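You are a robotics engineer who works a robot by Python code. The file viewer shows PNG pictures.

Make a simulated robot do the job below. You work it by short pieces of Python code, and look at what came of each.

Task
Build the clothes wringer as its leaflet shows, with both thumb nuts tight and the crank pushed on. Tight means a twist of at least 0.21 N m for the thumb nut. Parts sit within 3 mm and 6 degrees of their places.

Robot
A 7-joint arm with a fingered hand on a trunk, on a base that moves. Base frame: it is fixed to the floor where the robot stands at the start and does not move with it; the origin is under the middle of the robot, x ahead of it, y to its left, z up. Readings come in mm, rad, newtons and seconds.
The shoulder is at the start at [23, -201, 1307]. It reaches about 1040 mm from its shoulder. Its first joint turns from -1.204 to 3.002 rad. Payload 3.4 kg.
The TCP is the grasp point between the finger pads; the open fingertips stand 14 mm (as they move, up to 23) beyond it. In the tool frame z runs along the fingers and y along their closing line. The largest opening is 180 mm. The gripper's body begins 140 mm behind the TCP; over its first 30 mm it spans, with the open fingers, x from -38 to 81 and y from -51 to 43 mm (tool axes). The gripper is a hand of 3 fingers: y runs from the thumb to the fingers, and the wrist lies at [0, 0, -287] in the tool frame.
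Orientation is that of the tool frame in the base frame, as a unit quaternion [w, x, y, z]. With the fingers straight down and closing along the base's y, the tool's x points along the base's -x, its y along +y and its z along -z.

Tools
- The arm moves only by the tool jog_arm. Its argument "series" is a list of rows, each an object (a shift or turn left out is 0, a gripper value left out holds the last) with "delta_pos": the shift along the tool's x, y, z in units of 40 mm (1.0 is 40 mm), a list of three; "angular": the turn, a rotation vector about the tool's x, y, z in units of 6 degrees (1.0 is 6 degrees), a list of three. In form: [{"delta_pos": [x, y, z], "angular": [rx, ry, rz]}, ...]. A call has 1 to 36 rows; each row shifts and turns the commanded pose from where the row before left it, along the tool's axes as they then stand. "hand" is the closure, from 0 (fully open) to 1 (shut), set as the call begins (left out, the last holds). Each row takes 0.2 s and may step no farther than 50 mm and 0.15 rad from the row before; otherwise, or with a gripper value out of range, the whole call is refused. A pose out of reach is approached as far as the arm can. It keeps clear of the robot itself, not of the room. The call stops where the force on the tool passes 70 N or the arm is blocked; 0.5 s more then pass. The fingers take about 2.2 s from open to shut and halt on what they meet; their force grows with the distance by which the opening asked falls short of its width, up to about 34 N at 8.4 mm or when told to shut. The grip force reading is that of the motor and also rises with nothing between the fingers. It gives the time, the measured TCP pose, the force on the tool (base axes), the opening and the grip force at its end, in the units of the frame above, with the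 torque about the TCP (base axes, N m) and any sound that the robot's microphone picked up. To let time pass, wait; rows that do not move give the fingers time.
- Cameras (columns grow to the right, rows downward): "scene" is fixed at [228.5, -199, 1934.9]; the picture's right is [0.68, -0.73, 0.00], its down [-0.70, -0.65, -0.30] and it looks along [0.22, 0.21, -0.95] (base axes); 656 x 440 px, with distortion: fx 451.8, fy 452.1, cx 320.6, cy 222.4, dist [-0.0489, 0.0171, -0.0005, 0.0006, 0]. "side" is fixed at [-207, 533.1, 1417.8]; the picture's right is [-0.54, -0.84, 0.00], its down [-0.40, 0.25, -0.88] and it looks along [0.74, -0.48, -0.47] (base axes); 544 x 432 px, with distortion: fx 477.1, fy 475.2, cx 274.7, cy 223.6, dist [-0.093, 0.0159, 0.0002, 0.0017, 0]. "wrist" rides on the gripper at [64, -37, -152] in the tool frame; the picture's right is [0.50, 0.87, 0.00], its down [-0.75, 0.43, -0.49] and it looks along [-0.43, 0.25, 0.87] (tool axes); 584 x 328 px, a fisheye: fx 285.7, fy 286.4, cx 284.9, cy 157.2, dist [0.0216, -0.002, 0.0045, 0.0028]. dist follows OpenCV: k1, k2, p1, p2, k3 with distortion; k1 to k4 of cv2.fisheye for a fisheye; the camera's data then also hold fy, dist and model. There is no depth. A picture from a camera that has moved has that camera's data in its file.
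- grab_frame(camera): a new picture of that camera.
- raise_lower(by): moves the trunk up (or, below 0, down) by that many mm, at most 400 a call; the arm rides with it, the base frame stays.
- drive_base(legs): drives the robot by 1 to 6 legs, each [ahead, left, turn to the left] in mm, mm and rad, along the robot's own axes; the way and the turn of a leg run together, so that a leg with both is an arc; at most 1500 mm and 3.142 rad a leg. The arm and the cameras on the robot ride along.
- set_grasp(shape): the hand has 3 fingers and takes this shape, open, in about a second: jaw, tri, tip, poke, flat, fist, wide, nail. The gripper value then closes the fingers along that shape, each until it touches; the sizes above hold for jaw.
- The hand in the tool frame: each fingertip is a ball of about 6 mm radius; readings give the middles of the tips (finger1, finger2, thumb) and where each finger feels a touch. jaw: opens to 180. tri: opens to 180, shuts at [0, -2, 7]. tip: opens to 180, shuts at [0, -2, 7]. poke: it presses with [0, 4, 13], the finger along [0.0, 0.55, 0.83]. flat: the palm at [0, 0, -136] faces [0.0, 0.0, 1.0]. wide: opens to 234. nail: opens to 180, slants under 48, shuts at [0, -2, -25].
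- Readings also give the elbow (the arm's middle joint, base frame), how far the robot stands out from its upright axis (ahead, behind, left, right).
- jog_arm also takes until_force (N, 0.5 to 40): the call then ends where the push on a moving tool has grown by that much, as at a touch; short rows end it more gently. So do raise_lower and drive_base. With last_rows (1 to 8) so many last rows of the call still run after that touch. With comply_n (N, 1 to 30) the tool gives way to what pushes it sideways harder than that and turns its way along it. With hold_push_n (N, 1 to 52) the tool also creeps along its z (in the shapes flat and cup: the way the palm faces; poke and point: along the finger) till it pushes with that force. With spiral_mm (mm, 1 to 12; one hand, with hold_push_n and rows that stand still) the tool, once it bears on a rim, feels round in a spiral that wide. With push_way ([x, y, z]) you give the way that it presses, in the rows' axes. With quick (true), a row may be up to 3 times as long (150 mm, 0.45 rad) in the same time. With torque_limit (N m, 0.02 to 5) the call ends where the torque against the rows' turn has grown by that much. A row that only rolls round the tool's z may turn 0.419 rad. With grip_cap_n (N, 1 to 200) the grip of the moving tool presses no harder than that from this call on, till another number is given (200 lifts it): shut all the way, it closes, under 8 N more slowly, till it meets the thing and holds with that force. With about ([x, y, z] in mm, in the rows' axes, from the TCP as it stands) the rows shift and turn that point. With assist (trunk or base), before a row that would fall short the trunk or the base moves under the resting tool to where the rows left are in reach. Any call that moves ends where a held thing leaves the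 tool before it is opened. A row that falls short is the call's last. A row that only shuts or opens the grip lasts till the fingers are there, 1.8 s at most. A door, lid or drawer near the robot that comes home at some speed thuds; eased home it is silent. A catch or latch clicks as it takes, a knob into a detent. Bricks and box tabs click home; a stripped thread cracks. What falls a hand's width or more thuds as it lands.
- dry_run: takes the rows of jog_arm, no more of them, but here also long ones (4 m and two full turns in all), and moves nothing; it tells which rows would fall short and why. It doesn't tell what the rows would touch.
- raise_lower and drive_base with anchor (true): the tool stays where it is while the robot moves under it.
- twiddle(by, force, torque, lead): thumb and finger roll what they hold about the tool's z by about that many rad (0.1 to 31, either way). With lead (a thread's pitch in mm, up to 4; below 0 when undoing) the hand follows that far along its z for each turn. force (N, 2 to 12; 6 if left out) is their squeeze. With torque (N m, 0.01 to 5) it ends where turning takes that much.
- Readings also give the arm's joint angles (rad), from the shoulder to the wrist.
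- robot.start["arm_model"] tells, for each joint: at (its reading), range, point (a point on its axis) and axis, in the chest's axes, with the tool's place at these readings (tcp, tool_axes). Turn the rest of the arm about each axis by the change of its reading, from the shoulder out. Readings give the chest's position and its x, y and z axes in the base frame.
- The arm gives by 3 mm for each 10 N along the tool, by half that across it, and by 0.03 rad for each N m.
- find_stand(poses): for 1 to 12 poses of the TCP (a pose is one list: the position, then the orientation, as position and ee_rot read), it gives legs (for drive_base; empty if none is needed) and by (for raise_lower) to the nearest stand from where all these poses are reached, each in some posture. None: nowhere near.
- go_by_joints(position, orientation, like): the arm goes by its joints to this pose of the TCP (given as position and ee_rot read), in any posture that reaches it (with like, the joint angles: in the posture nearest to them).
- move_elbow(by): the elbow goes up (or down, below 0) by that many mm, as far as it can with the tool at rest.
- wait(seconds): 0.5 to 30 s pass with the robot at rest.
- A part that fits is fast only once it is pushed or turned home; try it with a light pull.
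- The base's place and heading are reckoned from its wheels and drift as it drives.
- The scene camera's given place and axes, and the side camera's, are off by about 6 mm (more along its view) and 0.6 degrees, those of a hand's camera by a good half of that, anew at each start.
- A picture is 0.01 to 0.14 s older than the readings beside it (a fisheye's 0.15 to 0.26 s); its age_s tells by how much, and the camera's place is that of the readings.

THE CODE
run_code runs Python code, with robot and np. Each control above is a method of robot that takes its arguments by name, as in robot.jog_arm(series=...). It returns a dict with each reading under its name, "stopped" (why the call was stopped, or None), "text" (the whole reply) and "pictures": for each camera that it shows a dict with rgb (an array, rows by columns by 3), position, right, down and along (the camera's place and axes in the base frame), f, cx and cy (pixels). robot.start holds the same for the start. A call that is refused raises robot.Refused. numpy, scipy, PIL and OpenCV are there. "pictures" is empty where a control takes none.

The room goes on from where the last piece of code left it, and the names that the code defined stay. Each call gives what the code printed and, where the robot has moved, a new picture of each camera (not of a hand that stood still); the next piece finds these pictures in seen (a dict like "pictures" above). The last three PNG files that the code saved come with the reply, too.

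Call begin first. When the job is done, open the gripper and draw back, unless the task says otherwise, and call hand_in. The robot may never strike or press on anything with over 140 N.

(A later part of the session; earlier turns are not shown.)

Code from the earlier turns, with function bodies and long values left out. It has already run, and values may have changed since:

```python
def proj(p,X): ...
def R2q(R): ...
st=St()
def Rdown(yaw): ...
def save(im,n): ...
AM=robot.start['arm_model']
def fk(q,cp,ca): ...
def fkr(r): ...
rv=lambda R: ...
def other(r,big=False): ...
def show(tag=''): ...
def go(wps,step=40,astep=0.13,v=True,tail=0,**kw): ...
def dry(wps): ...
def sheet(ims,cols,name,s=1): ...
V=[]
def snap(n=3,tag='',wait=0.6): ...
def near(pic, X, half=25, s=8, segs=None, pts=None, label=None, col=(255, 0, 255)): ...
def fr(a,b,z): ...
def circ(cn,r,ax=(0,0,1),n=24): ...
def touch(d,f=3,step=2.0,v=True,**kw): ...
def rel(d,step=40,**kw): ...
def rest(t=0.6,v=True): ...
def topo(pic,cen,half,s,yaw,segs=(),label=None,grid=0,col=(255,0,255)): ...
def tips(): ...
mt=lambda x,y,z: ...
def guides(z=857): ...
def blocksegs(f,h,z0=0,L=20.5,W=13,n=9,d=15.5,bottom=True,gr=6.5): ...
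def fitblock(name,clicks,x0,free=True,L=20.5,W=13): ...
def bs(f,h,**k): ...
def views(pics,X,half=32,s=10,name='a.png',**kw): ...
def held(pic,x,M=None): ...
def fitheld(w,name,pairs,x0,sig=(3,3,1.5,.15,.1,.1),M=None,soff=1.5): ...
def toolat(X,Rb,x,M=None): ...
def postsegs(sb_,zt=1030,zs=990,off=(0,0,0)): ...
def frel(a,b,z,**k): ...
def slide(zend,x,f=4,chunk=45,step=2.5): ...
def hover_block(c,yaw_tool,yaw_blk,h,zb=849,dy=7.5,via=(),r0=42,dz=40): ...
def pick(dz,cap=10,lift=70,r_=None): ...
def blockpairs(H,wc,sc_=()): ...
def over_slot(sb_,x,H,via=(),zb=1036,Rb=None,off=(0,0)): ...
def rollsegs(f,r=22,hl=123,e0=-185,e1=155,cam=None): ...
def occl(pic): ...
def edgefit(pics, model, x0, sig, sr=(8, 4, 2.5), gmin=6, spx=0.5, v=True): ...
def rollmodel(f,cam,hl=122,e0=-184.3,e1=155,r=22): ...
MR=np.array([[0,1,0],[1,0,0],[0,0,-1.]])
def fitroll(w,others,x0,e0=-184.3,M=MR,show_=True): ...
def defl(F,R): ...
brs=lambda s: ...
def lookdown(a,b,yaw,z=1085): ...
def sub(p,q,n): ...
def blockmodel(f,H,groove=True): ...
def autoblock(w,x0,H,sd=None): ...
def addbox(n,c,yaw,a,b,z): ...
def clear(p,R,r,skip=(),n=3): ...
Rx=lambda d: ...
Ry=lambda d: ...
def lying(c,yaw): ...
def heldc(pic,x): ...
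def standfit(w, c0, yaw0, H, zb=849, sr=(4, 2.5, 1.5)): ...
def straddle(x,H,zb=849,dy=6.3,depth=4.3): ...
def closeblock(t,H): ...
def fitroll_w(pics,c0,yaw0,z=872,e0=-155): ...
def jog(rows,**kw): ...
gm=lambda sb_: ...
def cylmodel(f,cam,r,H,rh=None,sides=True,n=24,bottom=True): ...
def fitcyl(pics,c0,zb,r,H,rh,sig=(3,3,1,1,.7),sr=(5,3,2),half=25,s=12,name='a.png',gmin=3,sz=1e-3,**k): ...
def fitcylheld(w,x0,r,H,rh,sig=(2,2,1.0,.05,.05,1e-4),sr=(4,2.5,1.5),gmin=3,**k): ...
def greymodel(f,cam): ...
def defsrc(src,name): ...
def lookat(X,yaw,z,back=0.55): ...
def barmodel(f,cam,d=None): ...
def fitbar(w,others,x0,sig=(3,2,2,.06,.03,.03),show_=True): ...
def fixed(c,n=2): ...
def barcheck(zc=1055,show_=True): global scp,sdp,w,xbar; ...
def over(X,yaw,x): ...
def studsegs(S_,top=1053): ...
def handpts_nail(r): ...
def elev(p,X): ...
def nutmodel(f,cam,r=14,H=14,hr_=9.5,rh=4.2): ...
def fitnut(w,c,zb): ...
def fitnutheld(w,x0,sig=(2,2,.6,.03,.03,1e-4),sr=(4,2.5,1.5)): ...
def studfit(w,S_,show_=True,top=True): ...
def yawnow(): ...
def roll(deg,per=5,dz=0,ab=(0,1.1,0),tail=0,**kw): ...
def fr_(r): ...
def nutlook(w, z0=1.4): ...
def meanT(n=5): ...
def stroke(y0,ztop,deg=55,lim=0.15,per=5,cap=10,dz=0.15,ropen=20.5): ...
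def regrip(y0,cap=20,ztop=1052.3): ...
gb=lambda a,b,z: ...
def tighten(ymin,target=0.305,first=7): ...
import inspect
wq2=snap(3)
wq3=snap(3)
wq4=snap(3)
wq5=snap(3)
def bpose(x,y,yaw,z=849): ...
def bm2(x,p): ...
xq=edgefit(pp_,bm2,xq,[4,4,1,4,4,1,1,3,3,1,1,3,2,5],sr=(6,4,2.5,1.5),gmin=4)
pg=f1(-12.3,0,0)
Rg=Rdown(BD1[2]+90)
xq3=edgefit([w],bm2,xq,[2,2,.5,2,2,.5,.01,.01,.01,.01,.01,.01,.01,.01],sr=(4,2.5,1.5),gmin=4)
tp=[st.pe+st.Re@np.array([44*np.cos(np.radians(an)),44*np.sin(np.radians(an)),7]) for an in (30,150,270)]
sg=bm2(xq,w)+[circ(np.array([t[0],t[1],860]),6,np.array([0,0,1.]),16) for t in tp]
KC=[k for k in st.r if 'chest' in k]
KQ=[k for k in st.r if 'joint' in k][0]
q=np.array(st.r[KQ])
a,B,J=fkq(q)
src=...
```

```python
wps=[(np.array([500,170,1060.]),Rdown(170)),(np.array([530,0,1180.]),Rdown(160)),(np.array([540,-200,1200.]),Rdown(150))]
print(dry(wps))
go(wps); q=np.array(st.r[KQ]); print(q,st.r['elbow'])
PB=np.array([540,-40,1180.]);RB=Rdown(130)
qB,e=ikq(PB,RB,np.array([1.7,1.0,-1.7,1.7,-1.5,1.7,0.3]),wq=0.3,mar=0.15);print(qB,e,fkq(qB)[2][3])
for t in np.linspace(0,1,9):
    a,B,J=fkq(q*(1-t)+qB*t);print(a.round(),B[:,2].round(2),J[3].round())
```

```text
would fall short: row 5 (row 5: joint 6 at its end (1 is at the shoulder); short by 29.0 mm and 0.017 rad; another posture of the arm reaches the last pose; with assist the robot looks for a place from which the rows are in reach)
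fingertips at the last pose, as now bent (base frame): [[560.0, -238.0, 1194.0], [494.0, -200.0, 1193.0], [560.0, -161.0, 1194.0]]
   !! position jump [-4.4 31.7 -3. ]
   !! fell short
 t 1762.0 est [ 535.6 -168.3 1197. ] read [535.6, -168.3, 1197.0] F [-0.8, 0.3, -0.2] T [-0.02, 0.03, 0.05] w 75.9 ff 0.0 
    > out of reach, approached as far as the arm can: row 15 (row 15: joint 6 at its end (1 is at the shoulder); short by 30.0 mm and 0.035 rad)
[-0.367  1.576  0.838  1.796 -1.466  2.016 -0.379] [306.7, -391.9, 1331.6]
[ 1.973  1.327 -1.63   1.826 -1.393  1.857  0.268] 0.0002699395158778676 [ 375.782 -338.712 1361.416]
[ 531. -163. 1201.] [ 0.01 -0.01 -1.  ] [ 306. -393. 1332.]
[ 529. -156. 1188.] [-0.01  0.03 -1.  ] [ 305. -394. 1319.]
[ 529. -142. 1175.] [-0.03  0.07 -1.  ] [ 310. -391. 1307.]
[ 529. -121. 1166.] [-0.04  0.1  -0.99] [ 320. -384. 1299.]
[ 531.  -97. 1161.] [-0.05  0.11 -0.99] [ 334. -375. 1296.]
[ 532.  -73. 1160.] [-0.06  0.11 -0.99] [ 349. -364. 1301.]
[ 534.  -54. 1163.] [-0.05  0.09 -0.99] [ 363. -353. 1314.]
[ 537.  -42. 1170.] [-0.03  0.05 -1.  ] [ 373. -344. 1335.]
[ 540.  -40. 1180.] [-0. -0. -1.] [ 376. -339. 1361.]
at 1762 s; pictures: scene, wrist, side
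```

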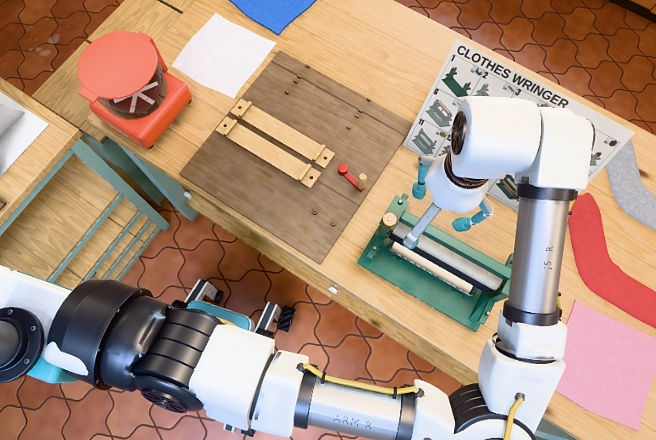

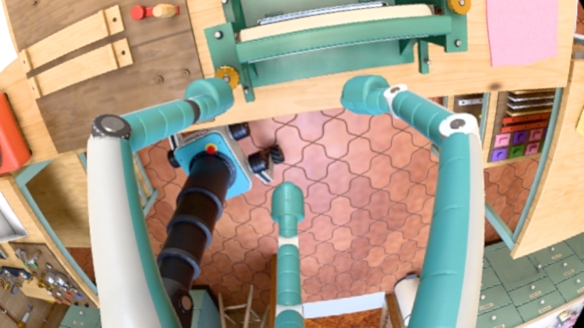

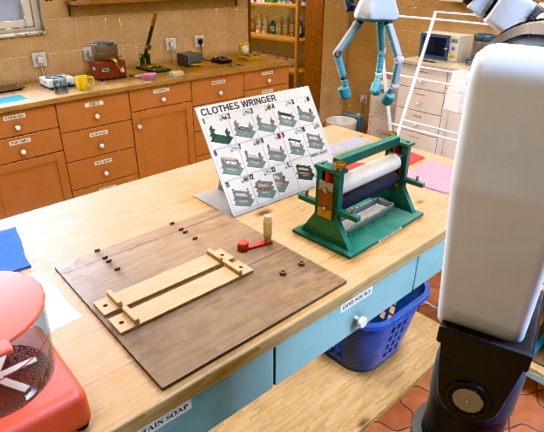

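```python
r=robot.go_by_joints(position=PB.tolist(),orientation=[float(v) for v in R2q(RB)],like=qB.tolist())
other(r,big=True); show(); print(r['stopped'],r[KQ],r['elbow'],r['chest position'])
print(dry([(np.array([520,150,1100.]),Rdown(110)),(np.array([pg[0],pg[1],960]),Rg),(np.array([pg[0],pg[1],865]),Rg)]))
```

```text
!! position jump [  4.  127.8 -17.4]
   !! rot jump [ 0.007 -0.    -0.376]
 t 1766.1 est [ 539.6  -40.9 1179.7] read [539.6, -40.5, 1179.6] F [0.9, -0.4, -0.7] T [-0.02, -0.01, 0.03] w 75.9 ff 0.1 
None [-1.176, 1.829, 1.567, 1.831, -1.384, 1.895, 0.293] [380.6, -331.1, 1349.7] [15.8, 110.6, 1302.5]
would fall short: row 4, 5 (row 4: joint 1, 2 at its end (1 is at the shoulder); short by 50.0 mm and 0.035 rad; another posture of the arm reaches the last pose; with assist the robot looks for a place from which the rows are in reach)
fingertips at the last pose, as now bent (base frame): [[500.0, 229.0, 858.0], [487.0, 304.0, 858.0], [558.0, 278.0, 858.0]]
at 1766 s; pictures: scene, wrist, side
```

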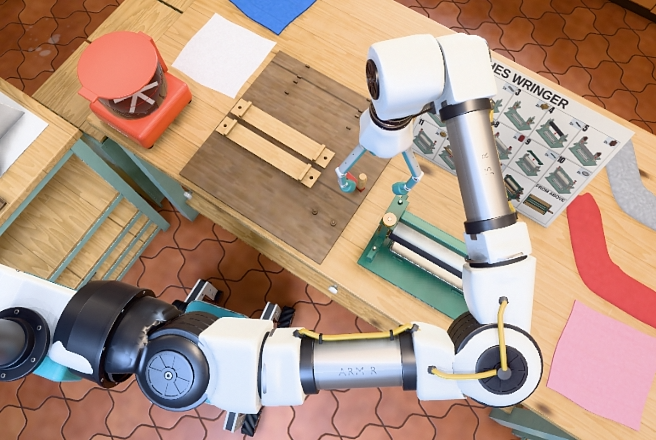

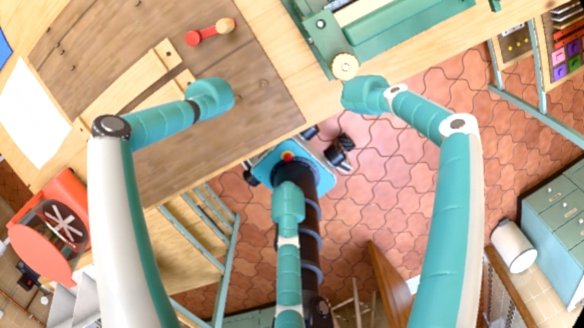

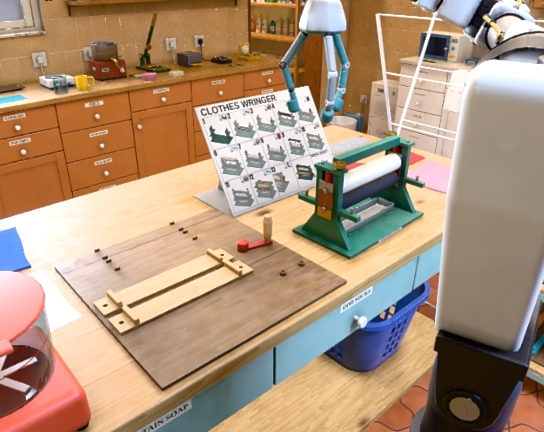

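```python
print(st.r['text'])
q=np.array(st.r[KQ])
for PB,yw_ in (((540,60,1130),110),((530,150,1120),100),((540,-40,1120),120)):
    PB=np.array(PB,float);RB=Rdown(yw_)
    qB,e=ikq(PB,RB,np.array([1.5,0.9,-1.6,1.7,-1.6,1.7,0.8]),wq=0.3,mar=0.12);print(qB,e,fkq(qB)[2][3])
    for t in np.linspace(0,1,7):
        a,B,J=fkq(q*(1-t)+qB*t);print('   ',a.round(),B[:,2].round(2),J[3].round())
```

```text
clock: 1766.1
position: [539.6, -40.5, 1179.6]
ee_rot: [-0.002, 0.906, -0.423, 0.002]
contact_force: [0.9, -0.4, -0.7]
wrist_torque: [-0.02, -0.01, 0.03]
width: 75.9
finger_force: 0.1
shape: jaw
fingertips: [[38.1, 22.3, 7.6], [-38.3, 22.7, 7.5], [-0.3, -44.0, 6.6]]
joint angles: [-1.176, 1.829, 1.567, 1.831, -1.384, 1.895, 0.293]
elbow: [380.6, -331.1, 1349.7]
trunk travel left (down, up): [-413.0, 129.0]
robot x, y, heading: [7.0, 116.5, 0.443]
stands out: [502.0, 286.0, 269.0, 643.0]
chest position: [15.8, 110.6, 1302.5]
chest axes: [[0.903, 0.4295, -0.0142], [-0.4294, 0.9031, 0.0056], [0.0152, 0.001, 0.9999]]
[ 1.706  1.111 -1.427  1.814 -1.454  1.803  0.815] 0.00012499092113040926 [ 435.116 -270.294 1331.917]
    [ 535.  -34. 1183.] [ 0.01 -0.   -1.  ] [ 380. -333. 1351.]
    [ 539.  -99. 1181.] [ 0.02 -0.01 -1.  ] [ 335. -369. 1354.]
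    [ 533. -125. 1154.] [-0.01  0.06 -1.  ] [ 309. -390. 1321.]
    [ 530. -100. 1120.] [-0.06  0.16 -0.99] [ 316. -385. 1276.]
    [ 530.  -37. 1102.] [-0.11  0.2  -0.97] [ 353. -355. 1250.]
    [ 531.   28. 1107.] [-0.1   0.15 -0.98] [ 402. -312. 1268.]
    [ 540.   60. 1130.] [ 0.  0. -1.] [ 435. -270. 1332.]
[ 1.697  0.893 -1.453  1.745 -1.463  1.761  1.136] 0.00020918201286587628 [ 473.722 -195.316 1336.775]
    [ 535.  -34. 1183.] [ 0.01 -0.   -1.  ] [ 380. -333. 1351.]
    [ 540. -106. 1173.] [ 0.01  0.02 -1.  ] [ 328. -375. 1344.]
    [ 535. -125. 1134.] [-0.04  0.13 -0.99] [ 304. -393. 1293.]
    [ 532.  -73. 1092.] [-0.11  0.26 -0.96] [ 322. -375. 1235.]
    [ 529.   22. 1078.] [-0.18  0.3  -0.94] [ 377. -324. 1210.]
    [ 522.  110. 1092.] [-0.16  0.2  -0.97] [ 440. -257. 1244.]
    [ 530.  150. 1120.] [ 0.  0. -1.] [ 474. -195. 1337.]
[ 1.691  1.362 -1.417  1.872 -1.471  1.811  0.444] 0.00032571387481909443 [ 373.012 -343.019 1319.739]
    [ 535.  -34. 1183.] [ 0.01 -0.   -1.  ] [ 380. -333. 1351.]
    [ 540.  -90. 1187.] [ 0.04 -0.05 -1.  ] [ 343. -361. 1366.]
    [ 536. -126. 1172.] [ 0.02 -0.03 -1.  ] [ 314. -383. 1352.]
    [ 530. -129. 1145.] [-0.01  0.03 -1.  ] [ 306. -391. 1322.]
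    [ 530. -103. 1122.] [-0.03  0.08 -1.  ] [ 320. -384. 1297.]
    [ 533.  -65. 1113.] [-0.04  0.07 -1.  ] [ 348. -364. 1294.]
    [ 540.  -40. 1120.] [ 0.  0. -1.] [ 373. -343. 1320.]
at 1766 s; pictures: none, as the robot has not moved
```

```python
PB=np.array([540,70,1150.]);RB=Rdown(110)
qB,e=ikq(PB,RB,np.array([1.6,0.9,-1.6,1.7,-1.6,1.7,0.8]),wq=0.3,mar=0.2);print(qB,e)
try:
    r=robot.go_by_joints(position=PB.tolist(),orientation=[float(v) for v in R2q(RB)],like=[float(v) for v in qB])
    other(r,big=True); show(); print(r['stopped'],r[KQ],r['elbow'],r['chest position'])
except robot.Refused as e: print('refused',e)
print(dry([(np.array([520,150,1100.]),Rdown(110)),(np.array([pg[0],pg[1],960]),Rg),(np.array([pg[0],pg[1],865]),Rg)]))
```

```text
[ 1.793  1.079 -1.49   1.787 -1.413  1.807  0.826] 0.00011037534986116628
   !! position jump [  1.  110.8 -30.2]
   !! rot jump [ 0.005  0.009 -0.347]
 t 1772.9 est [ 540.6   69.5 1149.6] read [540.6, 69.9, 1149.5] F [0.4, -0.3, 0.7] T [-0.02, -0.02, 0.01] w 75.9 ff 0.1 
None [-0.682, 2.175, 0.826, 1.801, -1.129, 1.494, 0.731] [401.5, -255.4, 1453.0] [18.2, 112.0, 1285.4]
would fall short: row 3, 4 (row 3: joint 1, 2 at its end (1 is at the shoulder); short by 38.0 mm and 0.035 rad; another posture of the arm reaches the last pose; with assist the robot looks for a place from which the rows are in reach)
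fingertips at the last pose, as now bent (base frame): [[502.0, 228.0, 857.0], [489.0, 302.0, 857.0], [560.0, 276.0, 857.0]]
at 1773 s; pictures: scene, wrist, side
```

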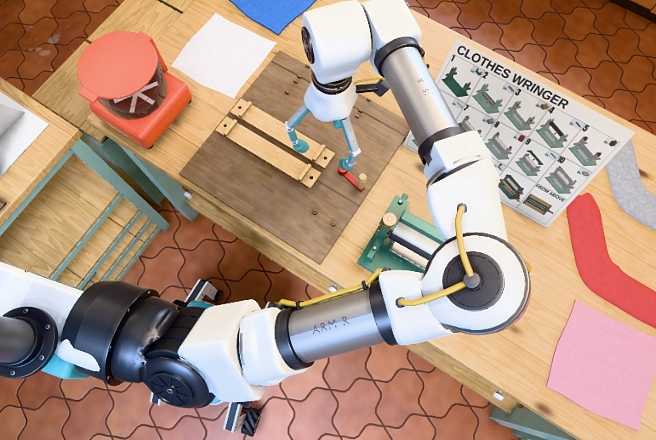

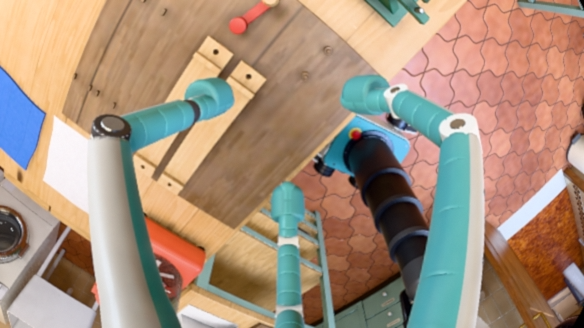

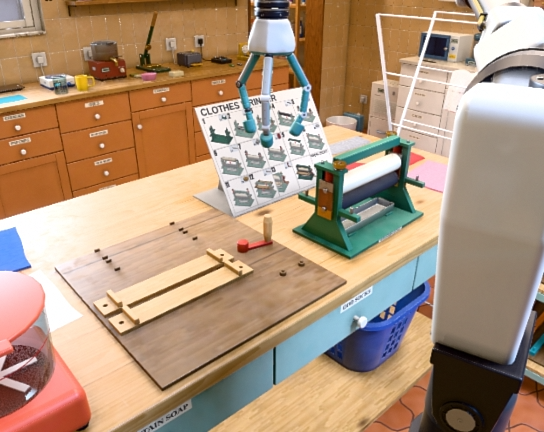

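```python
def jq(): print('   q',np.array(st.r[KQ]).round(2),'elbow',st.r['elbow'],'chest z',st.r['chest position'][2])
wps=[(np.array([520,-100,1150.]),Rdown(130)),(np.array([500,-330,1130.]),Rdown(150))]
print(dry(wps)); go(wps); jq()
r=robot.move_elbow(by=float(1310-st.r['elbow'][2])); other(r,big=False); show(); jq()
```

```text
every row is in reach
fingertips at the last pose, as now bent (base frame): [[520.0, -368.0, 1126.0], [455.0, -330.0, 1126.0], [521.0, -292.0, 1126.0]]
 t 1776.6 est [ 496.8 -331.5 1132.8] read [496.3, -332.5, 1133.1] F [1.0, -0.1, 0.2] T [0.0, 0.03, -0.01] w 75.9 ff 0.1 
   q [ 0.85  2.14 -0.91  1.74 -1.22  1.52 -0.88] elbow [150.0, -414.0, 1432.3] chest z 1292.6
 t 1778.4 est [ 497.5 -331.3 1132.8] read [498.2, -331.0, 1132.8] F [0.5, -0.2, -1.5] T [-0.01, -0.05, -0.03] w 75.9 ff 0.1 
   q [ 1.49  1.94 -1.15  1.72 -1.49  1.89 -0.8 ] elbow [177.4, -438.1, 1314.8] chest z 1289.1
at 1778 s; pictures: scene, wrist, side
```

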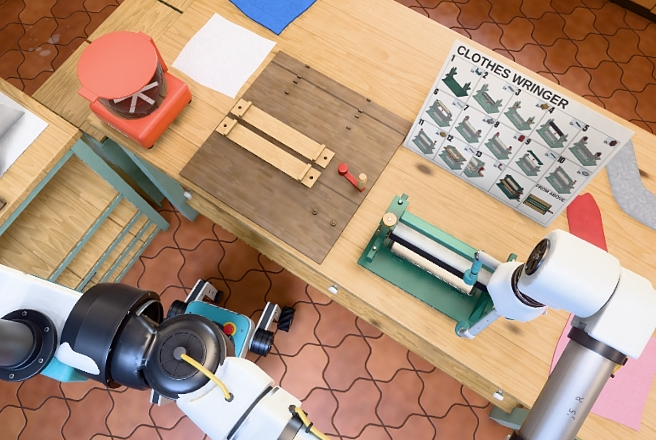

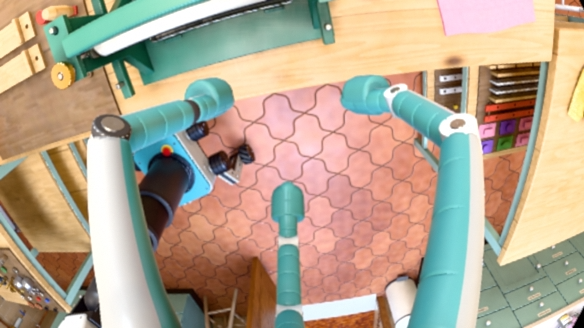

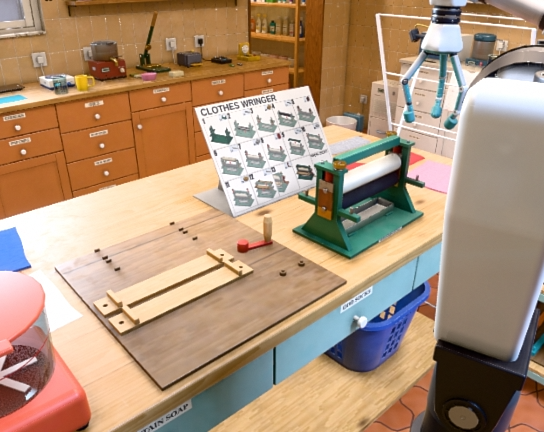

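```python
for k,y_ in enumerate((-270,-210,-150,-90,-30)):
    go([(np.array([505+8*k,y_,1125.]),Rdown(150))],v=False); jq()
    if st.r[KQ][0]<1.0 and st.r[KQ][1]>1.5: 
        r=robot.move_elbow(by=float(1300-st.r['elbow'][2])); other(r,big=False); jq()
show()
```

```text
q [ 1.42  1.88 -1.14  1.83 -1.47  1.82 -0.64] elbow [200.8, -432.4, 1326.4] chest z 1297.3
   q [ 1.39  1.76 -1.11  1.88 -1.45  1.81 -0.46] elbow [243.6, -421.1, 1330.8] chest z 1304.4
   q [ 1.38  1.63 -1.08  1.92 -1.46  1.84 -0.3 ] elbow [288.0, -402.4, 1319.6] chest z 1305.5
   q [ 1.38  1.47 -1.05  1.92 -1.49  1.88 -0.15] elbow [340.8, -374.5, 1308.4] chest z 1305.4
   q [ 1.38  1.3  -1.04  1.9  -1.52  1.9  -0.02] elbow [387.4, -330.2, 1300.3] chest z 1309.5
 t 1783.7 est [ 536.9  -30.2 1125.2] read [536.6, -31.2, 1125.9] F [0.9, 0.3, 0.0] T [-0.02, 0.02, 0.0] w 75.9 ff 0.0
at 1784 s; pictures: scene, wrist, side
```

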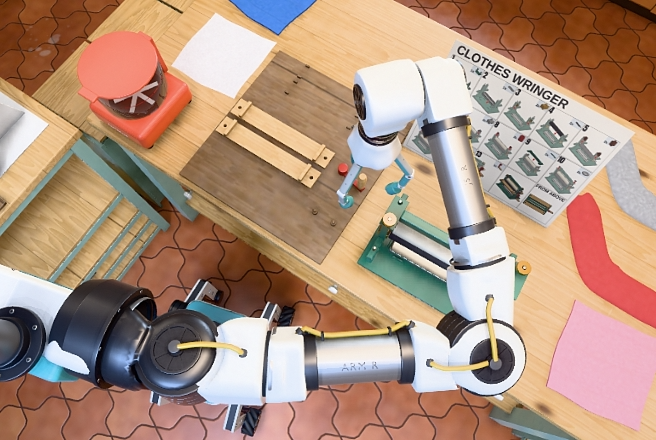

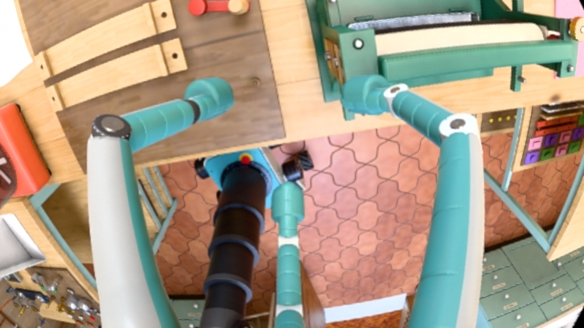

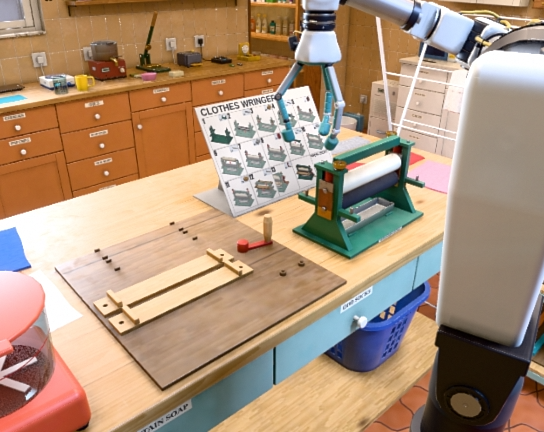

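```python
print(len(V))
def pinsegs(a,b,r=3.5,z0=948,z1=959):
    return [circ(fr(a,b,z1),r,np.array([0,0,1.]),16),circ(fr(a,b,z0),r,np.array([0,0,1.]),16)]
PV={}
ims=[]
for a_,b_ in((66,137.7),(66,-138.3),(-66,137.7),(-66,-138.3)):
    X=fr(a_,b_,955);c=[]
    for i,p_ in enumerate(V):
        if i<25: continue
        u=proj(p_,X);d=np.linalg.norm(X-p_['position'])
        if 10<u[0]<574 and 10<u[1]<318 and d<340 and (X-p_['position'])@p_['along']>0 and not occl(p_)[int(u[1]),int(u[0])]: c.append((round(d),i))
    c.sort();PV[(a_,b_)]=c;print(a_,b_,len(c),c[:14])
    sel=[c[int(k)] for k in np.linspace(0,min(len(c),24)-1,6)]
    ims+=[near(V[i],X,16,8,segs=pinsegs(a_,b_)) for d,i in sel]
sheet(ims,6,'a.png')
```

```text
257
66 137.7 42 [(139, 40), (146, 26), (183, 154), (184, 70), (197, 194), (198, 153), (199, 156), (223, 97), (224, 72), (228, 73), (237, 71), (238, 113), (247, 110), (248, 143)]
66 -138.3 87 [(141, 35), (141, 36), (183, 82), (224, 103), (235, 151), (242, 150), (242, 194), (244, 34), (245, 149), (246, 118), (248, 119), (249, 117), (249, 120), (250, 121)]
-66 137.7 54 [(153, 113), (163, 72), (167, 73), (179, 71), (185, 115), (191, 40), (207, 61), (223, 70), (229, 59), (234, 58), (266, 74), (269, 184), (269, 188), (270, 183)]
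-66 -138.3 23 [(189, 35), (189, 36), (223, 82), (228, 26), (247, 55), (266, 54), (272, 250), (279, 118), (280, 248), (283, 121), (283, 249), (290, 33), (293, 81), (293, 102)]
at 1784 s; pictures: a.png
```

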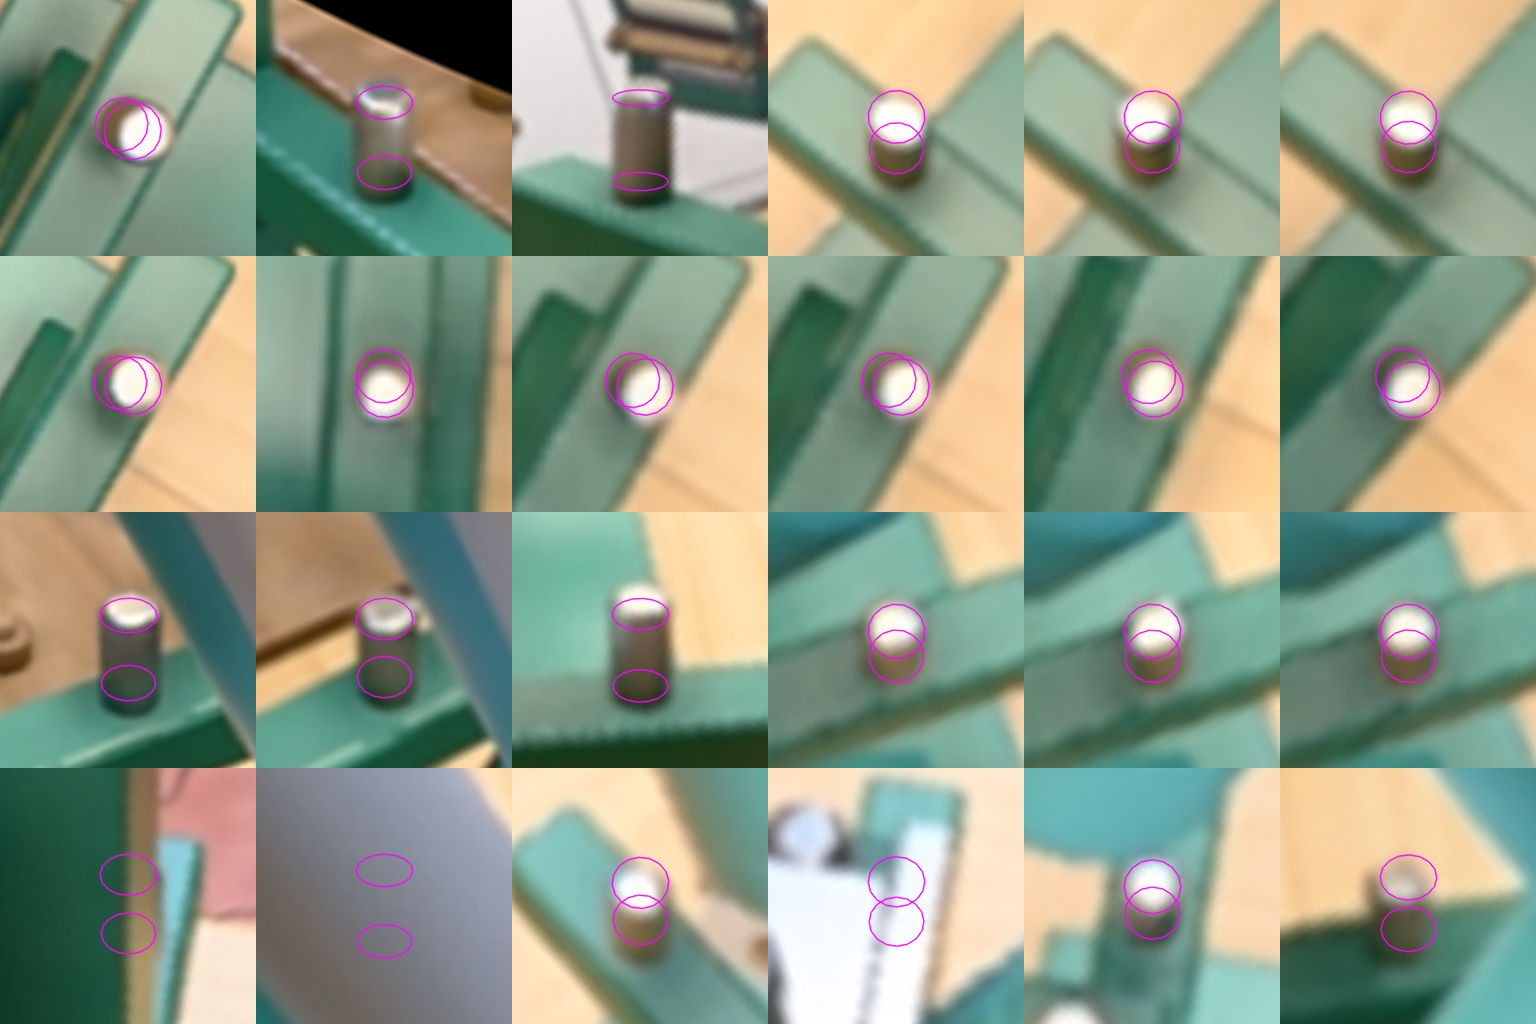

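```python
BD1=np.array([528.15,272.27,10.15]);f1=bpose(*BD1);pg=f1(-12.3,0,0);Rg=Rdown(100.15)
wps=[(np.array([520,150,1080.]),Rdown(120)),(np.array([pg[0],pg[1],960]),Rg)]
print(dry(wps));go(wps);jq()
go([(np.array([pg[0],pg[1],885]),Rg)],step=20);jq()
w=snap(4); tips()
xq3=edgefit([w],bm2,xq,[2,2,.5,2,2,.5,.01,.01,.01,.01,.01,.01,.01,.01],sr=(4,2.5,1.5),gmin=4); print(xq3.round(2))
tp=[st.pe+st.Re@np.array([44*np.cos(np.radians(an)),44*np.sin(np.radians(an)),7]) for an in (30,150,270)]
sg=bm2(xq3,w)+[circ(np.array([t[0],t[1],860]),6,np.array([0,0,1.]),16) for t in tp]
save(topo(w,f1(10,40,11),(130,70),5,10,sg),'a.png')
```

```text
every row is in reach
fingertips at the last pose, as now bent (base frame): [[502.0, 230.0, 952.0], [489.0, 305.0, 952.0], [560.0, 279.0, 952.0]]
 t 1786.3 est [516.7 270.9 960.5] read [517.2, 271.7, 960.8] F [-0.5, 0.3, 0.1] T [-0.03, 0.0, 0.02] w 75.9 ff 0.1 
   q [ 1.36  0.58 -1.38  1.59 -1.76  1.64  1.25] elbow [493.9, -83.0, 1231.2] chest z 1301.3
 t 1787.6 est [516.3 271.1 884. ] read [516.5, 273.1, 882.2] F [-0.2, 0.3, -0.4] T [-0.01, 0.05, -0.02] w 75.9 ff 0.0 
   q [ 1.26  0.57 -1.43  1.54 -1.85  1.53  1.23] elbow [487.2, -80.5, 1196.7] chest z 1302.4
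   tips [[38.1, 22.3, 7.6], [-38.3, 22.7, 7.5], [-0.3, -44.0, 6.6]] touch None w 75.9 ff 0.0
Traceback (most recent call last):
  File "code222", line 6, in <module>
    xq3=edgefit([w],bm2,xq,[2,2,.5,2,2,.5,.01,.01,.01,.01,.01,.01,.01,.01],sr=(4,2.5,1.5),gmin=4); print(xq3.round(2))
ValueError: operands could not be broadcast together with shapes (276,2) (272,2)
at 1788 s; pictures: scene, wrist, side
```

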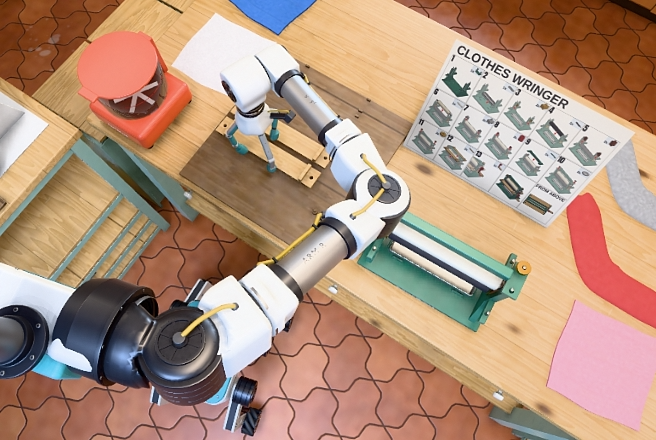

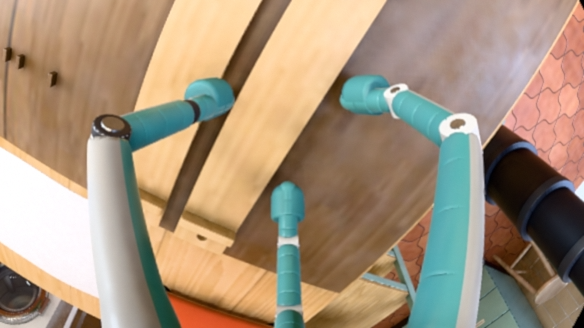

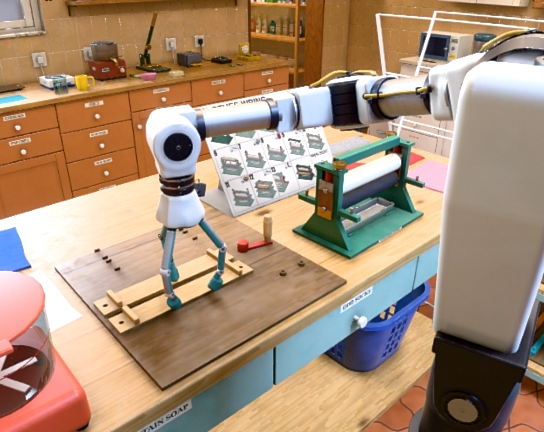

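```python
src='''
def boardmodel(f,cam,d,ribs=True,f0=None):
    hw,hl,t,hb,rh,rb,rt,rz=d;S=[];o=f(0,0,0);ax=f(0,0,1)-o
    g=f if f0 is None else f0;o=g(0,0,0);Rb=np.c_[g(1,0,0)-o,g(0,1,0)-o,g(0,0,1)-o];cl=Rb.T@(cam-o)
    for sb_ in(-1,1):
        S.append(circ(f(0,sb_*hb,t),rh,ax,12))
        S.append(sub(f(-hw+3,sb_*hl,t),f(hw-3,sb_*hl,t),8))
        if ribs:
            for e in(-1,1):
                S.append(sub(f(-hw+3,sb_*rb+e*rt,rz),f(hw-3,sb_*rb+e*rt,rz),8))
    for sa_ in(-1,1):
        S.append(sub(f(sa_*hw,-rb+22,t),f(sa_*hw,rb-22,t),30))
        if ribs:
            for sb_ in(-1,1): S.append(sub(f(sa_*hw,sb_*rb-rt+1.5,rz),f(sa_*hw,sb_*rb+rt-1.5,rz),2))
    return S
'''
defsrc(src,'boardmodel')
xq4=edgefit([w,wq2,wq3,wq4,wq5],bm2,xq,[2,2,.5,2,2,.5,.3,.3,2,.3,.3,.3,.3,2],sr=(4,2.5,1.5),gmin=4); print(xq4.round(2))
xq3=edgefit([w],bm2,xq4,[2,2,.5,2,2,.5,.01,.01,.01,.01,.01,.01,.01,.01],sr=(4,2.5,1.5),gmin=4); print(xq3.round(2))
tp=[w['pe']+w['Re']@np.array([44*np.cos(np.radians(an)),44*np.sin(np.radians(an)),7]) for an in (30,150,270)]
sg=bm2(xq3,w)+[circ(np.array([t[0],t[1],860]),6,np.array([0,0,1.]),16) for t in tp]
save(topo(w,f1(10,40,11),(130,70),5,10,sg),'a.png')
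print(w['pe'],st.pe)
```

```text
n [134, 207, 260, 190, 106] med px 0.24
[528.86 272.4   10.07 593.47 283.8   10.21  25.17 151.46  11.06 137.56   4.47 117.74   4.46  22.46]
n [136] med px 0.19
[529.05 272.26  10.06 593.85 283.52   9.99  25.16 151.46  11.06 137.56   4.47 117.74   4.46  22.46]
[516.256 271.088 884.029] [516.256 271.088 884.029]
at 1788 s; pictures: a.png
```

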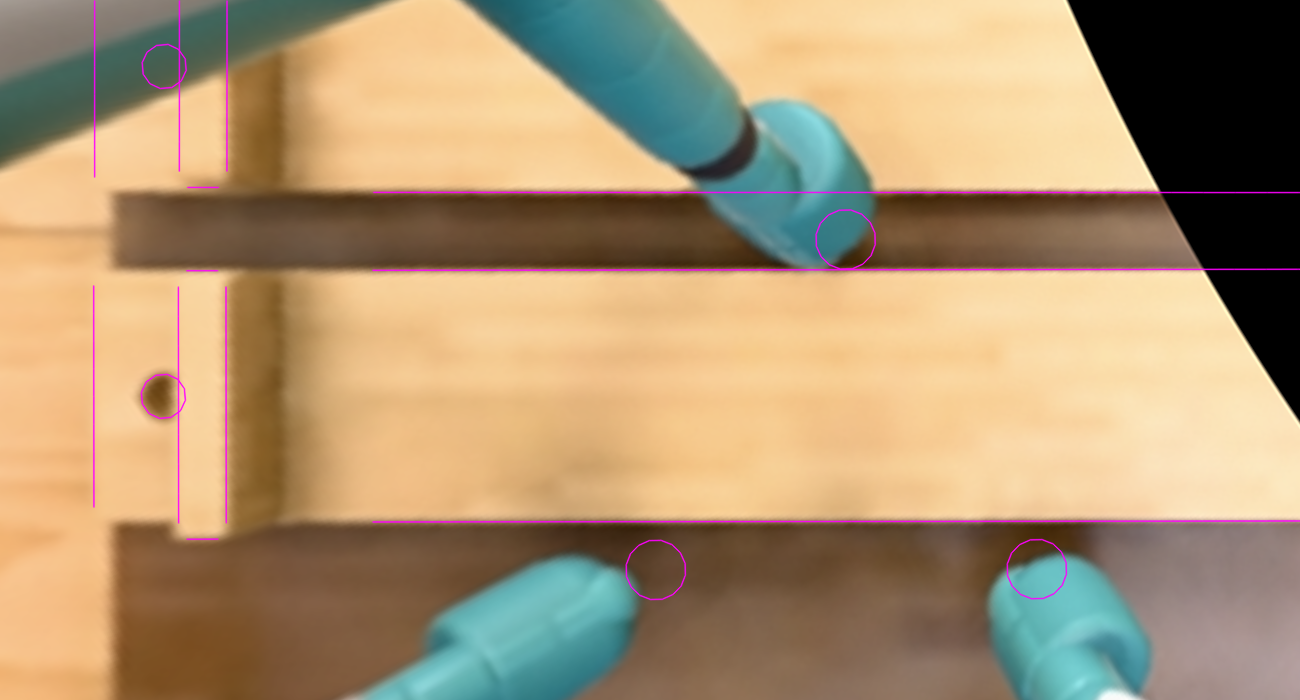

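```python
BD1=xq3[:3].copy();f1=bpose(*BD1);pg=f1(-11.4,0,0);Rg=Rdown(100.06)
go([(np.array([pg[0],pg[1],880]),Rg)],step=5)
r=touch([0,0,-19],3,1.5); print(r['stopped']); tips(); print(r['text'][-400:])
```

```text
t 1788.9 est [517.4 270.5 879.8] read [516.4, 271.1, 879.3] F [-0.2, 0.1, 0.5] T [0.0, -0.01, 0.0] w 75.9 ff 0.0 
touch t 1792.1 est [517.8 270.  863. ] read [518.2, 269.5, 863.0] F [0.0, 0.3, 1.7] T [0.06, 0.04, 0.02] w 75.6 ff 0.0 STOP:stopped in row 13: the force on the tool changed by as much as was asked; the commanded pose now lies on the row's line, as far along as the tool got
    > touch: [-, [-38.3, 22.4, 14.0], -]
stopped in row 13: the force on the tool changed by as much as was asked; the commanded pose now lies on the row's line, as far along as the tool got
   tips [[38.1, 22.3, 7.6], [-38.3, 22.7, 7.5], [-0.3, -44.0, 6.6]] touch [None, [-38.3, 22.4, 14.0], None] w 75.6 ff 0.0
avel left (down, up): [-408.0, 135.0]
robot x, y, heading: [6.9, 116.4, 0.443]
stands out: [630.0, 286.0, 269.0, 463.0]
chest position: [16.7, 113.5, 1302.3]
chest axes: [[0.9029, 0.4295, -0.0158], [-0.4295, 0.9031, 0.0034], [0.0157, 0.0037, 0.9999]]
stopped in row 13: the force on the tool changed by as much as was asked; the commanded pose now lies on the row's line, as far along as the tool got
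at 1792 s; pictures: scene, wrist, side
```

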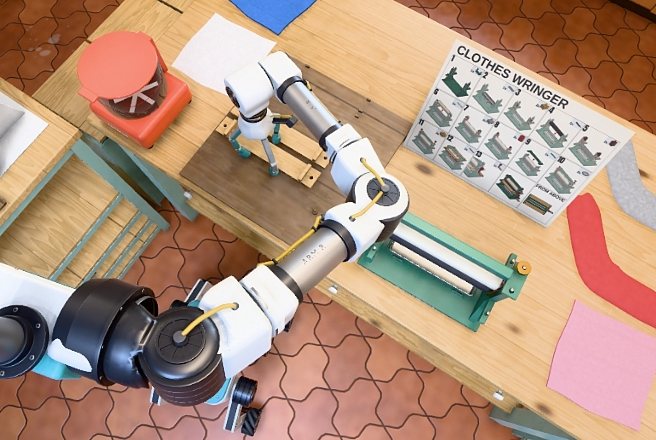

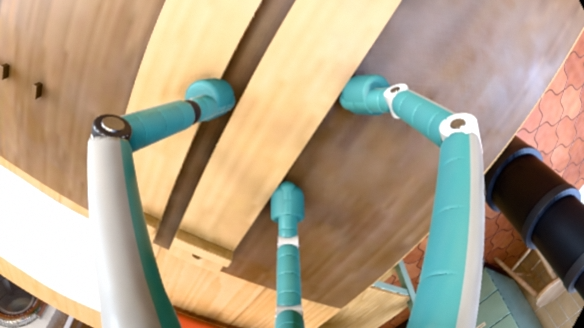

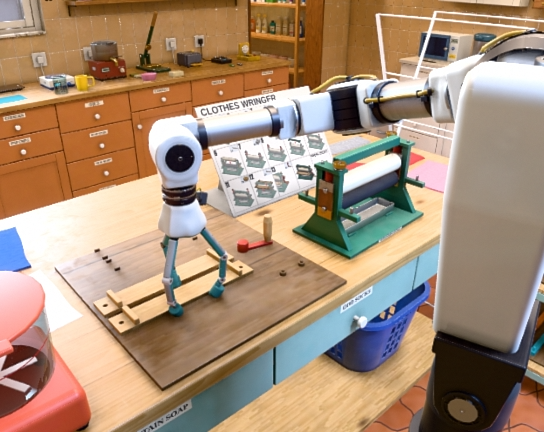

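```python
rel([0,0,0.7],step=1)
r=jog([{}],hand=1,grip_cap_n=12); show(); tips(); rest(0.6); tips(); show()
```

```text
t 1792.5 est [517.8 270.  863.7] read [518.4, 269.5, 863.5] F [-0.7, -0.4, 1.6] T [0.05, 0.04, -0.02] w 75.8 ff 0.1 
    > touch: [-, [-38.9, 22.8, 15.0], [4.8, -51.5, 6.8]]
 t 1793.7 est [517.7 269.9 864.6] read [517.5, 269.8, 865.5] F [0.0, -0.6, 1.0] T [0.0, 0.02, -0.04] w 65.8 ff 11.4 
    > touch: [[31.0, 13.6, 6.5], [-33.0, 14.3, 7.4], [-0.1, -37.0, 6.8]]
   tips [[30.6, 19.5, 7.7], [-32.8, 18.8, 7.6], [0.2, -42.4, 6.9]] touch [[31.0, 13.6, 6.5], [-33.0, 14.3, 7.4], [-0.1, -37.0, 6.8]] w 65.8 ff 11.4
rest t 1794.3 est [517.7 269.9 864.6] read [517.5, 269.8, 865.1] F [0.1, 0.4, 1.3] T [0.04, 0.01, 0.03] w 56.5 ff 11.9 
    > touch: [[17.7, 14.5, 6.5], [-18.6, 13.5, 5.1], [-0.5, -35.9, 7.7]]
   tips [[18.5, 17.4, 5.0], [-19.1, 17.0, 4.9], [-0.3, -40.0, 6.8]] touch [[17.7, 14.5, 6.5], [-18.6, 13.5, 5.1], [-0.5, -35.9, 7.7]] w 56.5 ff 11.9
 t 1794.3 est [517.7 269.9 864.6] read [517.5, 269.8, 865.1] F [0.1, 0.4, 1.3] T [0.04, 0.01, 0.03] w 56.5 ff 11.9 
    > touch: [[17.7, 14.5, 6.5], [-18.6, 13.5, 5.1], [-0.5, -35.9, 7.7]]
at 1794 s; pictures: scene, wrist, side
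```

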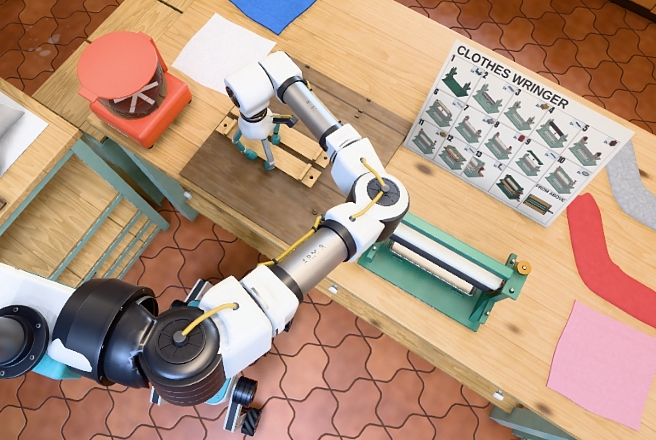

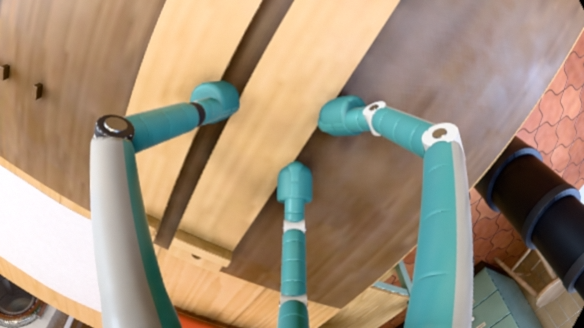

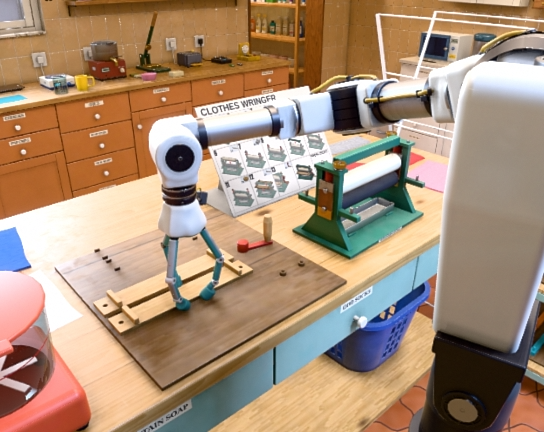

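```python
rest(1.0); tips()
rel([0,0,8],step=2); tips(); rest(1.0); tips()
w=snap(3)
```

```text
rest t 1795.3 est [517.7 269.9 864.6] read [517.8, 270.1, 866.0] F [-0.5, -0.7, 3.9] T [-0.02, 0.08, -0.02] w 54.4 ff 11.8 
    > touch: [[14.6, 14.0, 9.2], [-14.7, 14.1, 8.5], [0.6, -36.0, 7.0]]
   tips [[14.3, 17.5, 5.0], [-15.2, 17.2, 4.1], [-0.3, -40.0, 6.8]] touch [[14.6, 14.0, 9.2], [-14.7, 14.1, 8.5], [0.6, -36.0, 7.0]] w 54.4 ff 11.8
 t 1796.5 est [517.9 269.6 872.1] read [518.4, 268.7, 871.1] F [-0.8, -0.7, -0.6] T [-0.02, 0.05, 0.01] w 54.0 ff 12.3 
    > touch: [[14.9, 13.2, 11.5], [-15.2, 13.2, 10.8], [0.5, -35.7, 7.0]]
   tips [[14.5, 16.6, 4.4], [-15.0, 16.4, 4.3], [-0.3, -40.0, 6.8]] touch [[14.9, 13.2, 11.5], [-15.2, 13.2, 10.8], [0.5, -35.7, 7.0]] w 54.0 ff 12.3
rest t 1797.5 est [517.9 269.6 872.1] read [518.5, 268.7, 871.3] F [-0.2, 0.1, -1.8] T [-0.01, 0.0, -0.01] w 54.0 ff 12.9 
    > touch: [[15.5, 12.8, 11.1], [-14.6, 13.0, 11.2], [0.1, -36.4, 7.1]]
   tips [[14.0, 16.0, 5.2], [-14.6, 15.9, 3.5], [-0.3, -40.0, 6.8]] touch [[15.5, 12.8, 11.1], [-14.6, 13.0, 11.2], [0.1, -36.4, 7.1]] w 54.0 ff 12.9
at 1798 s; pictures: scene, wrist, side
```

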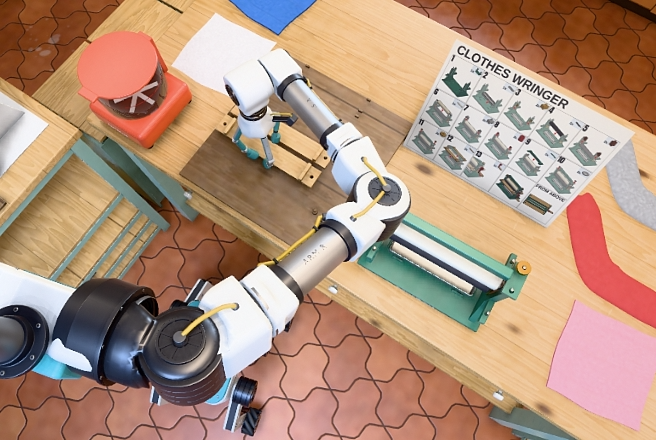

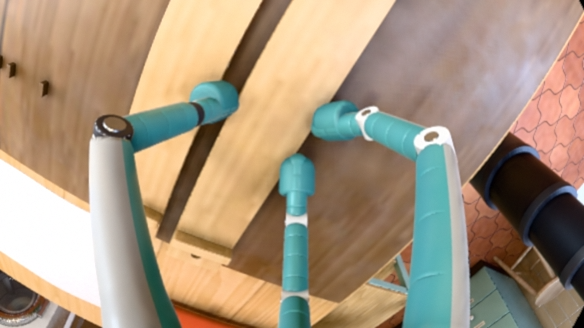

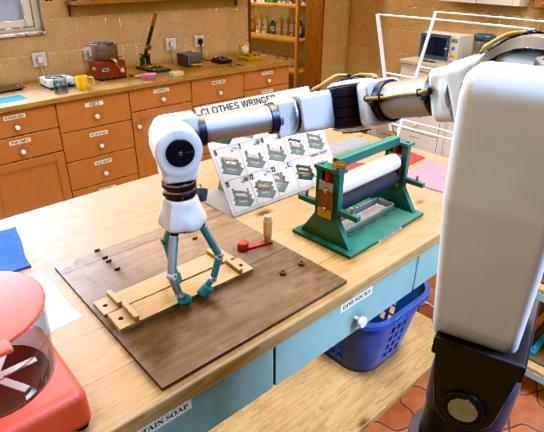

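```python
DBD=np.array([25.1,151.3,11.0,137.7,4.45,117.8,4.4,22.4])
src='''
def fitboard(w,others,x0,sig=(3,2,2,.08,.03,.03),show_=True,sr=(6,4,2.5,1.5),so=1.0):
    def model(x,p):
        f=held(w,x[:6],MR)
        if p['model']!='fisheye':
            k=6 if p['f']>470 else 8;off=x[k]*p['right']+x[k+1]*p['down'];f0=f;f=lambda a,b,z:f0(a,b,z)+off
        return boardmodel(f,p['position'],DBD)
    x=edgefit([w]+others,model,list(x0)+[0]*4,list(sig)+[so]*4,sr=sr,gmin=4,spx=0.3)
    print('t',x[:3].round(2),'deg',np.degrees(x[3:6]).round(2),'off',x[6:].round(1))
    if show_:
        g=held(w,x[:6],MR);c=g(0,0,11)
        save(np.vstack([topo(w,c,(200,50),3.8,np.degrees(np.arctan2(*(g(1,0,11)-c)[1::-1])),model(x,w))]+[near(o,c,(200,75),3.8,segs=model(x,o)) for o in others]),'a.png')
    return x[:6]
'''
defsrc(src,'fitboard')
print(MR)
sdp=fixed('side',5)
xbd=fitboard(w,[sdp],[0,-11.3,15.5,0,0,0],so=5.)
g=held(w,xbd,MR);print([g(a,b,0).round(1) for a in(-25,25) for b in(-150,150)])
save(near(sdp,st.pe,(110,70),6),'b.png')
```

```text
[[ 0.  1.  0.]
 [ 1.  0.  0.]
 [ 0.  0. -1.]]
n [69, 111] med px 0.23
t [ -1.59 -13.48  15.99] deg [ 3.97 -0.64  0.12] off [-1.   0.5  0.   0. ]
[array([529.5, 425.5, 859.5]), array([581.4, 130.1, 856.2]), array([480.3, 416.9, 856.1]), array([532.3, 121.5, 852.7])]
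at 1798 s; pictures: a.png, b.png
```

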